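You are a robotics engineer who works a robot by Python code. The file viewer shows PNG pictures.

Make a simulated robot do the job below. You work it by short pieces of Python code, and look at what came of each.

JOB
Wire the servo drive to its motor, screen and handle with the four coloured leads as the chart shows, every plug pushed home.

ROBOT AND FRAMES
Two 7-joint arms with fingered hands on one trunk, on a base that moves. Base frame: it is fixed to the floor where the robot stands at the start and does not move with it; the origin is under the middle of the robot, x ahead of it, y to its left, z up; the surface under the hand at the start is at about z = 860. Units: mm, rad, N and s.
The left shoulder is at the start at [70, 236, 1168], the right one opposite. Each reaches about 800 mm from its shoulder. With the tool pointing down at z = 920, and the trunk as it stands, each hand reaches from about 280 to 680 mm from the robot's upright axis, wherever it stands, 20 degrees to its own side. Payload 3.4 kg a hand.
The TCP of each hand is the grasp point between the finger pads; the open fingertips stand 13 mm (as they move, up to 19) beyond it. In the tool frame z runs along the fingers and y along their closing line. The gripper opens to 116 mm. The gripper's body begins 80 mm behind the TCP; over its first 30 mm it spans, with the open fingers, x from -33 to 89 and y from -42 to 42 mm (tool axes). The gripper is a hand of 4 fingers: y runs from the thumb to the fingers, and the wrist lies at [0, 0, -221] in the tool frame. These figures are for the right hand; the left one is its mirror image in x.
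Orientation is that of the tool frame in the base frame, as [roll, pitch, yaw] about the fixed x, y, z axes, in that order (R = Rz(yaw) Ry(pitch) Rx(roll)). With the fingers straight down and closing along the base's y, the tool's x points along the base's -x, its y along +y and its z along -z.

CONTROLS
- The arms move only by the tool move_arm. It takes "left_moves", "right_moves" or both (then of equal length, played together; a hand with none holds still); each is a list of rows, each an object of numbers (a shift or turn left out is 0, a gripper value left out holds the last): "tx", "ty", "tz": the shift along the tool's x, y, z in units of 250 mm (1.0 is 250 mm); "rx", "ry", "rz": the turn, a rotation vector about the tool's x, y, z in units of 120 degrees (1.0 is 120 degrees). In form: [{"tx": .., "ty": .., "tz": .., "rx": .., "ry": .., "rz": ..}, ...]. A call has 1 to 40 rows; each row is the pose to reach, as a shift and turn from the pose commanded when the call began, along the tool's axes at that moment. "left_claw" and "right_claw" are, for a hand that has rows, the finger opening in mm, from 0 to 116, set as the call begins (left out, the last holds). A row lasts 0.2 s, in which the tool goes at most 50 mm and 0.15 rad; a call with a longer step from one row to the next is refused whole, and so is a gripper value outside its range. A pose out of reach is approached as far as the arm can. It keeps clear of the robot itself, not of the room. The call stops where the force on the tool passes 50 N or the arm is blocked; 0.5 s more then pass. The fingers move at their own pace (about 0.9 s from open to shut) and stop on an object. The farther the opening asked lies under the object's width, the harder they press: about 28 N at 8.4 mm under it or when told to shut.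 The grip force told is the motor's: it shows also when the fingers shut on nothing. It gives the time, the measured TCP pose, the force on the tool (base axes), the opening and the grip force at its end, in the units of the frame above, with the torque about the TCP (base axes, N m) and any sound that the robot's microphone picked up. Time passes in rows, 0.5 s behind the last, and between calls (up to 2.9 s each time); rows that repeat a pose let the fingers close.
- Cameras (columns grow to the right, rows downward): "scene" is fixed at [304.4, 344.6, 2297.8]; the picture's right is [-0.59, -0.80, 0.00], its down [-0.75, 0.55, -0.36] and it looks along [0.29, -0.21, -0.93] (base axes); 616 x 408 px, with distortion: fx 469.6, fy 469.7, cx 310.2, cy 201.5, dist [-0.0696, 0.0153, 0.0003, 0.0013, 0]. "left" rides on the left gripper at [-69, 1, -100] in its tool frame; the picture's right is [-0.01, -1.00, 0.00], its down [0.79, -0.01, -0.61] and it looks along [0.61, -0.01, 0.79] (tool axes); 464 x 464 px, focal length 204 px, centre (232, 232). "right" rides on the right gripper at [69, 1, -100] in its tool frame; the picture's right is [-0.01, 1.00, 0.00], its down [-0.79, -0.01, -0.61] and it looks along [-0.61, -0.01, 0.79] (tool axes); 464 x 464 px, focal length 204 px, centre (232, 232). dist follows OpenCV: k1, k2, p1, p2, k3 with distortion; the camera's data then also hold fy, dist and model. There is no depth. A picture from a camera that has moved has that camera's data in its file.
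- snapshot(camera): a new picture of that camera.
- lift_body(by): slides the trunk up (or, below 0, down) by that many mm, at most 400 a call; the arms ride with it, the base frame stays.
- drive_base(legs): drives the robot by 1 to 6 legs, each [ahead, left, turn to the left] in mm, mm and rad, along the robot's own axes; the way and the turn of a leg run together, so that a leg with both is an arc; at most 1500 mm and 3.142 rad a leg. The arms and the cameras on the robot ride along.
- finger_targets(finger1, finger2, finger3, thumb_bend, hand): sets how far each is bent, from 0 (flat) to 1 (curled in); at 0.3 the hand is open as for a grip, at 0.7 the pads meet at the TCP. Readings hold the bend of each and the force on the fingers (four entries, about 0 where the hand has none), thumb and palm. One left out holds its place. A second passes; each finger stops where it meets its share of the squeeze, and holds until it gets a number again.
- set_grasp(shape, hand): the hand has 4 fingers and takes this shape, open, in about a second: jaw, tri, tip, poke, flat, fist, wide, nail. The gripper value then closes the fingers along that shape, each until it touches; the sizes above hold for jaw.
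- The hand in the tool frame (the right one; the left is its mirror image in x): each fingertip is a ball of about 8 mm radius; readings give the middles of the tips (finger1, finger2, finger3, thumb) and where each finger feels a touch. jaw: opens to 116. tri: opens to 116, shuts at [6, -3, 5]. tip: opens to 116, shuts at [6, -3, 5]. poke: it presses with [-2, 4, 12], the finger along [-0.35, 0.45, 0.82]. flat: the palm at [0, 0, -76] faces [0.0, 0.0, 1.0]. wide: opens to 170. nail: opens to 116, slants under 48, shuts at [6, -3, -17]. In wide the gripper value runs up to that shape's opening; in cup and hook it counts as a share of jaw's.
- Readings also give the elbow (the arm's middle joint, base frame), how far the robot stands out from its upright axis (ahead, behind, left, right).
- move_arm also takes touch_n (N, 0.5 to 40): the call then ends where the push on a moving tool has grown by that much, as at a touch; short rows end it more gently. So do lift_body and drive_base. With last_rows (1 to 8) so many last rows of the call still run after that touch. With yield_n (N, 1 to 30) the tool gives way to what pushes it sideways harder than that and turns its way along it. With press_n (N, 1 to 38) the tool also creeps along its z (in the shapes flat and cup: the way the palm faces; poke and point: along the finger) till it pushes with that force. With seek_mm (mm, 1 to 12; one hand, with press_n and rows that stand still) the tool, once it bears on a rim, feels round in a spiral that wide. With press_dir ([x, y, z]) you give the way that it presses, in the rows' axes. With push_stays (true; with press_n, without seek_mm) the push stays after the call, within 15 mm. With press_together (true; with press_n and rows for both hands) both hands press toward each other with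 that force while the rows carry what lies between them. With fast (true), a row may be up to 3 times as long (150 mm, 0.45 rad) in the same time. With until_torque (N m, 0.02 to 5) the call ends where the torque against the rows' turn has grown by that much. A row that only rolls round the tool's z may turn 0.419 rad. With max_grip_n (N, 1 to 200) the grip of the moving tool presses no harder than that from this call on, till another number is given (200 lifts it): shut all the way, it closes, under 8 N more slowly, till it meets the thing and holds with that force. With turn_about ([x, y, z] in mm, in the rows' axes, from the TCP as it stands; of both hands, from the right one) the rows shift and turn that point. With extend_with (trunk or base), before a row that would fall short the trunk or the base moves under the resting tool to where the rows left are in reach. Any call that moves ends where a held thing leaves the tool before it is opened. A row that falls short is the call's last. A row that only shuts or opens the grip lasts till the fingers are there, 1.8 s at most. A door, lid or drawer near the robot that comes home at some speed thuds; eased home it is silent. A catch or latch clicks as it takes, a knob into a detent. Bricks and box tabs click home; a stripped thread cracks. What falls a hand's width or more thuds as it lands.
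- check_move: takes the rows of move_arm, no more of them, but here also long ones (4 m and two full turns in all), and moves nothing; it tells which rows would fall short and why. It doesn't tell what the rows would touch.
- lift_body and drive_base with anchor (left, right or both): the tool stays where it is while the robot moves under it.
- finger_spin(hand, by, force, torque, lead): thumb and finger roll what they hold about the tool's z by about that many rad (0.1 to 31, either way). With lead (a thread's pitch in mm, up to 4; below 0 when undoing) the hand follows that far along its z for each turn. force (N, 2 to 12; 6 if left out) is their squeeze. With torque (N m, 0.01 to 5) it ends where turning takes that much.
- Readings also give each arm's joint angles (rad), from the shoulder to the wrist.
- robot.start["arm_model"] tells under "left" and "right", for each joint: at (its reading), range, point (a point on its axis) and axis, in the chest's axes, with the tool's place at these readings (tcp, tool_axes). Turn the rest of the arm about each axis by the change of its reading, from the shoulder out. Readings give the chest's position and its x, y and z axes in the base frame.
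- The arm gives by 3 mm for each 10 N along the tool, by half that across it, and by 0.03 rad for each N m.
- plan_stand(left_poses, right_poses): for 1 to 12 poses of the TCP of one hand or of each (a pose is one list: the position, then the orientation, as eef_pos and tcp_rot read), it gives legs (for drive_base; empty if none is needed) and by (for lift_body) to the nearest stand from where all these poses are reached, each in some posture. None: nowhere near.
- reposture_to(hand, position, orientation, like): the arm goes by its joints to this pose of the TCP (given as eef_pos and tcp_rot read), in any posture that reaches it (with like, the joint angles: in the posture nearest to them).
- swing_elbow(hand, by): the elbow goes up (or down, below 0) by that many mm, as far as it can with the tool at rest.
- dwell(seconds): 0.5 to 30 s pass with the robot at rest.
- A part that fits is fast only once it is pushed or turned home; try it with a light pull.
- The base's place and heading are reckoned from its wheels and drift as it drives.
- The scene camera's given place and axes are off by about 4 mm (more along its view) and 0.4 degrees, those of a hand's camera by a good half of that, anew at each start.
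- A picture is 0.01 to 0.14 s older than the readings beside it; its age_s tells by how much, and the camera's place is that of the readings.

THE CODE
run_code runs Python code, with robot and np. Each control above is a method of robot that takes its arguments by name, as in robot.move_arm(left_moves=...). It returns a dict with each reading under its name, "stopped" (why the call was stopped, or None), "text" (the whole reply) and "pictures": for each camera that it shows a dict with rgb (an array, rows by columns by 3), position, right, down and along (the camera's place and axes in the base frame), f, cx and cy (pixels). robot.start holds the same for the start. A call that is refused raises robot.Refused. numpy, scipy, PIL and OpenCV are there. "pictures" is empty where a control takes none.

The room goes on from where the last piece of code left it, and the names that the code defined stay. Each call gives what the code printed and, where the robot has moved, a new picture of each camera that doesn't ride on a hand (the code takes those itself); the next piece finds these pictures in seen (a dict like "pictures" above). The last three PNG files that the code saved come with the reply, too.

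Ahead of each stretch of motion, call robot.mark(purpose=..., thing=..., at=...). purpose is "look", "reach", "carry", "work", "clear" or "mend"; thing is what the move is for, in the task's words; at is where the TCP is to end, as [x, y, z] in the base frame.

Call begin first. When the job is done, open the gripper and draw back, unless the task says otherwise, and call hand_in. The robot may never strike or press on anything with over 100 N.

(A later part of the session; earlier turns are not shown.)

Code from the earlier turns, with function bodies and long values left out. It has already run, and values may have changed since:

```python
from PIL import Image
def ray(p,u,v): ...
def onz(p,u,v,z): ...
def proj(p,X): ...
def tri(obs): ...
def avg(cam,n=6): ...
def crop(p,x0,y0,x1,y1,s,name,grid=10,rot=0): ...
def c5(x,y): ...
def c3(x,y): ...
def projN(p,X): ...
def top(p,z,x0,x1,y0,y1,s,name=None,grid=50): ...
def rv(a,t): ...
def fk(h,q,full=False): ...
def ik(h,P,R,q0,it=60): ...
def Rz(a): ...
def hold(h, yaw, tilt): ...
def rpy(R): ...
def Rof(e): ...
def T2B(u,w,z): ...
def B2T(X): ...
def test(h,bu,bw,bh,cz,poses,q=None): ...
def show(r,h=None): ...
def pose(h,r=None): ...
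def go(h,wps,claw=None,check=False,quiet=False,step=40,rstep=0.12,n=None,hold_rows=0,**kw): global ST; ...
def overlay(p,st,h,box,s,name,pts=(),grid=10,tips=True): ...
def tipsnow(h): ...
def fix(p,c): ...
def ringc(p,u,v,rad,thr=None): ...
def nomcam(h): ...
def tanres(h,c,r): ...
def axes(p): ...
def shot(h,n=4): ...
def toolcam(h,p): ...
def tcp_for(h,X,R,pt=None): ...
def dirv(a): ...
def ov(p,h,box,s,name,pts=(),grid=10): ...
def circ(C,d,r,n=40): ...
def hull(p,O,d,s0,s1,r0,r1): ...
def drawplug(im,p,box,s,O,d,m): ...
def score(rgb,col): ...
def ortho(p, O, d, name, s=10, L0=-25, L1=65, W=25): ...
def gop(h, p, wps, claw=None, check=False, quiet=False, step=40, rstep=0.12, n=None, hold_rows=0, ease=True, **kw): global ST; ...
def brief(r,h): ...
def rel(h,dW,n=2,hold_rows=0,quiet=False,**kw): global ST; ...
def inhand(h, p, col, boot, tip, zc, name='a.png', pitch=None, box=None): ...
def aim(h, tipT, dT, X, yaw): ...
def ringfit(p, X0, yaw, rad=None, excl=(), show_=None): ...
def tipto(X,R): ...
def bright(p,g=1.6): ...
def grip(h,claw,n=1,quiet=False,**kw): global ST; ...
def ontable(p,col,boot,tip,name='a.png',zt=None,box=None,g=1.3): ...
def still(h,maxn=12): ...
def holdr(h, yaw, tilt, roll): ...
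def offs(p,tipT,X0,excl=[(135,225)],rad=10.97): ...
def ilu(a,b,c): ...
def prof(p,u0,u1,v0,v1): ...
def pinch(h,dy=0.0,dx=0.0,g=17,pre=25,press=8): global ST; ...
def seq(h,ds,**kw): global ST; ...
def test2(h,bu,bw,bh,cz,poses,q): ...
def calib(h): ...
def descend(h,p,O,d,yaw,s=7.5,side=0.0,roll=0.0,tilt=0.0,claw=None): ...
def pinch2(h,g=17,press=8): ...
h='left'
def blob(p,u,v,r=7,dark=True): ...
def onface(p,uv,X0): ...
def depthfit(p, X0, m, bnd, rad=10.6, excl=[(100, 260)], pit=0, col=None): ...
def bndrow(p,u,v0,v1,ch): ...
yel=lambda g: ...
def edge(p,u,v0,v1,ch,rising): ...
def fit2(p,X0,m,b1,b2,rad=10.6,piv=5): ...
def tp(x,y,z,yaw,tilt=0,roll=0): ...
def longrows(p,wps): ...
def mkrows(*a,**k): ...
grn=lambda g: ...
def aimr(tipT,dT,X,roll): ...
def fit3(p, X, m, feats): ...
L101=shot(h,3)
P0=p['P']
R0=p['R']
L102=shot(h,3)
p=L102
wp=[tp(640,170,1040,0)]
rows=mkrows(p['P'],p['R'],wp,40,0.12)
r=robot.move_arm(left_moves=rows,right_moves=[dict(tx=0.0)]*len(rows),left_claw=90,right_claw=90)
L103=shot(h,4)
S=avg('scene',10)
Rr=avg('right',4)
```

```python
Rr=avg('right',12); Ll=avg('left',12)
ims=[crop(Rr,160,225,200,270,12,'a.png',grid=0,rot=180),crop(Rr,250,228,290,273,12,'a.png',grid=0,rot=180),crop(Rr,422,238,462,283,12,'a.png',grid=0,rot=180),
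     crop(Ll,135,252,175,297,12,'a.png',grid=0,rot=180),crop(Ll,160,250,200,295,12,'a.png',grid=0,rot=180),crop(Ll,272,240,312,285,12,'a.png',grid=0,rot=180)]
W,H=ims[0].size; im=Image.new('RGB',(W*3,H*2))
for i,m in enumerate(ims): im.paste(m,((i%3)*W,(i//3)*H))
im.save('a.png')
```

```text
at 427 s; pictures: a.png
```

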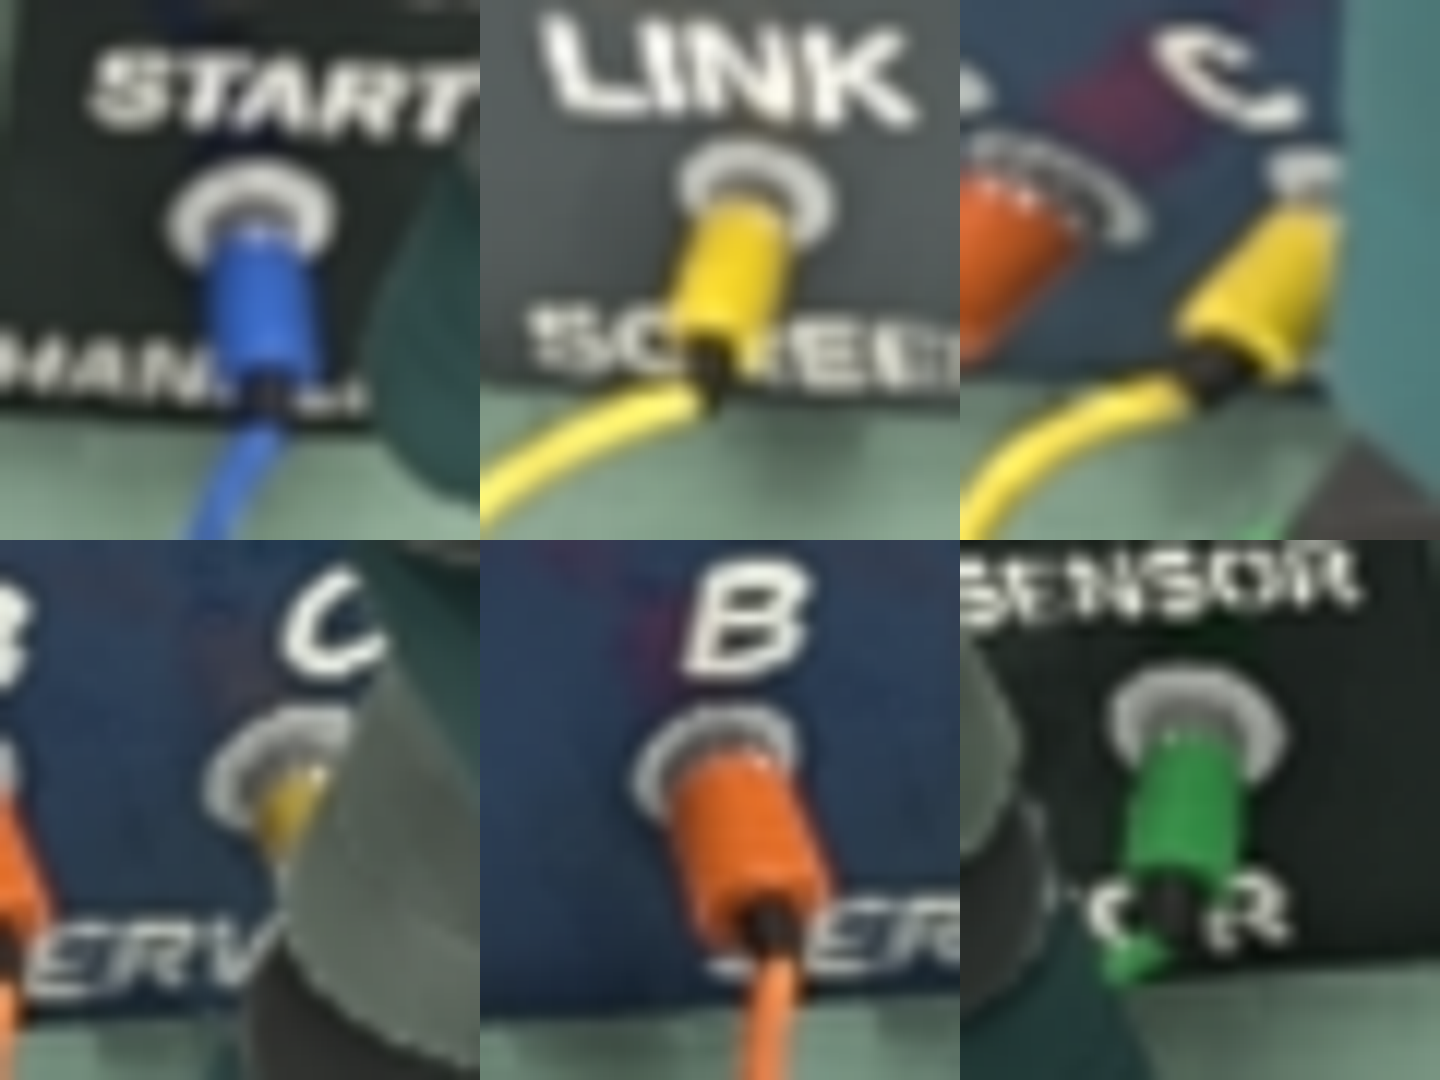

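Request:
hand_in()

```text
Handed in.
```

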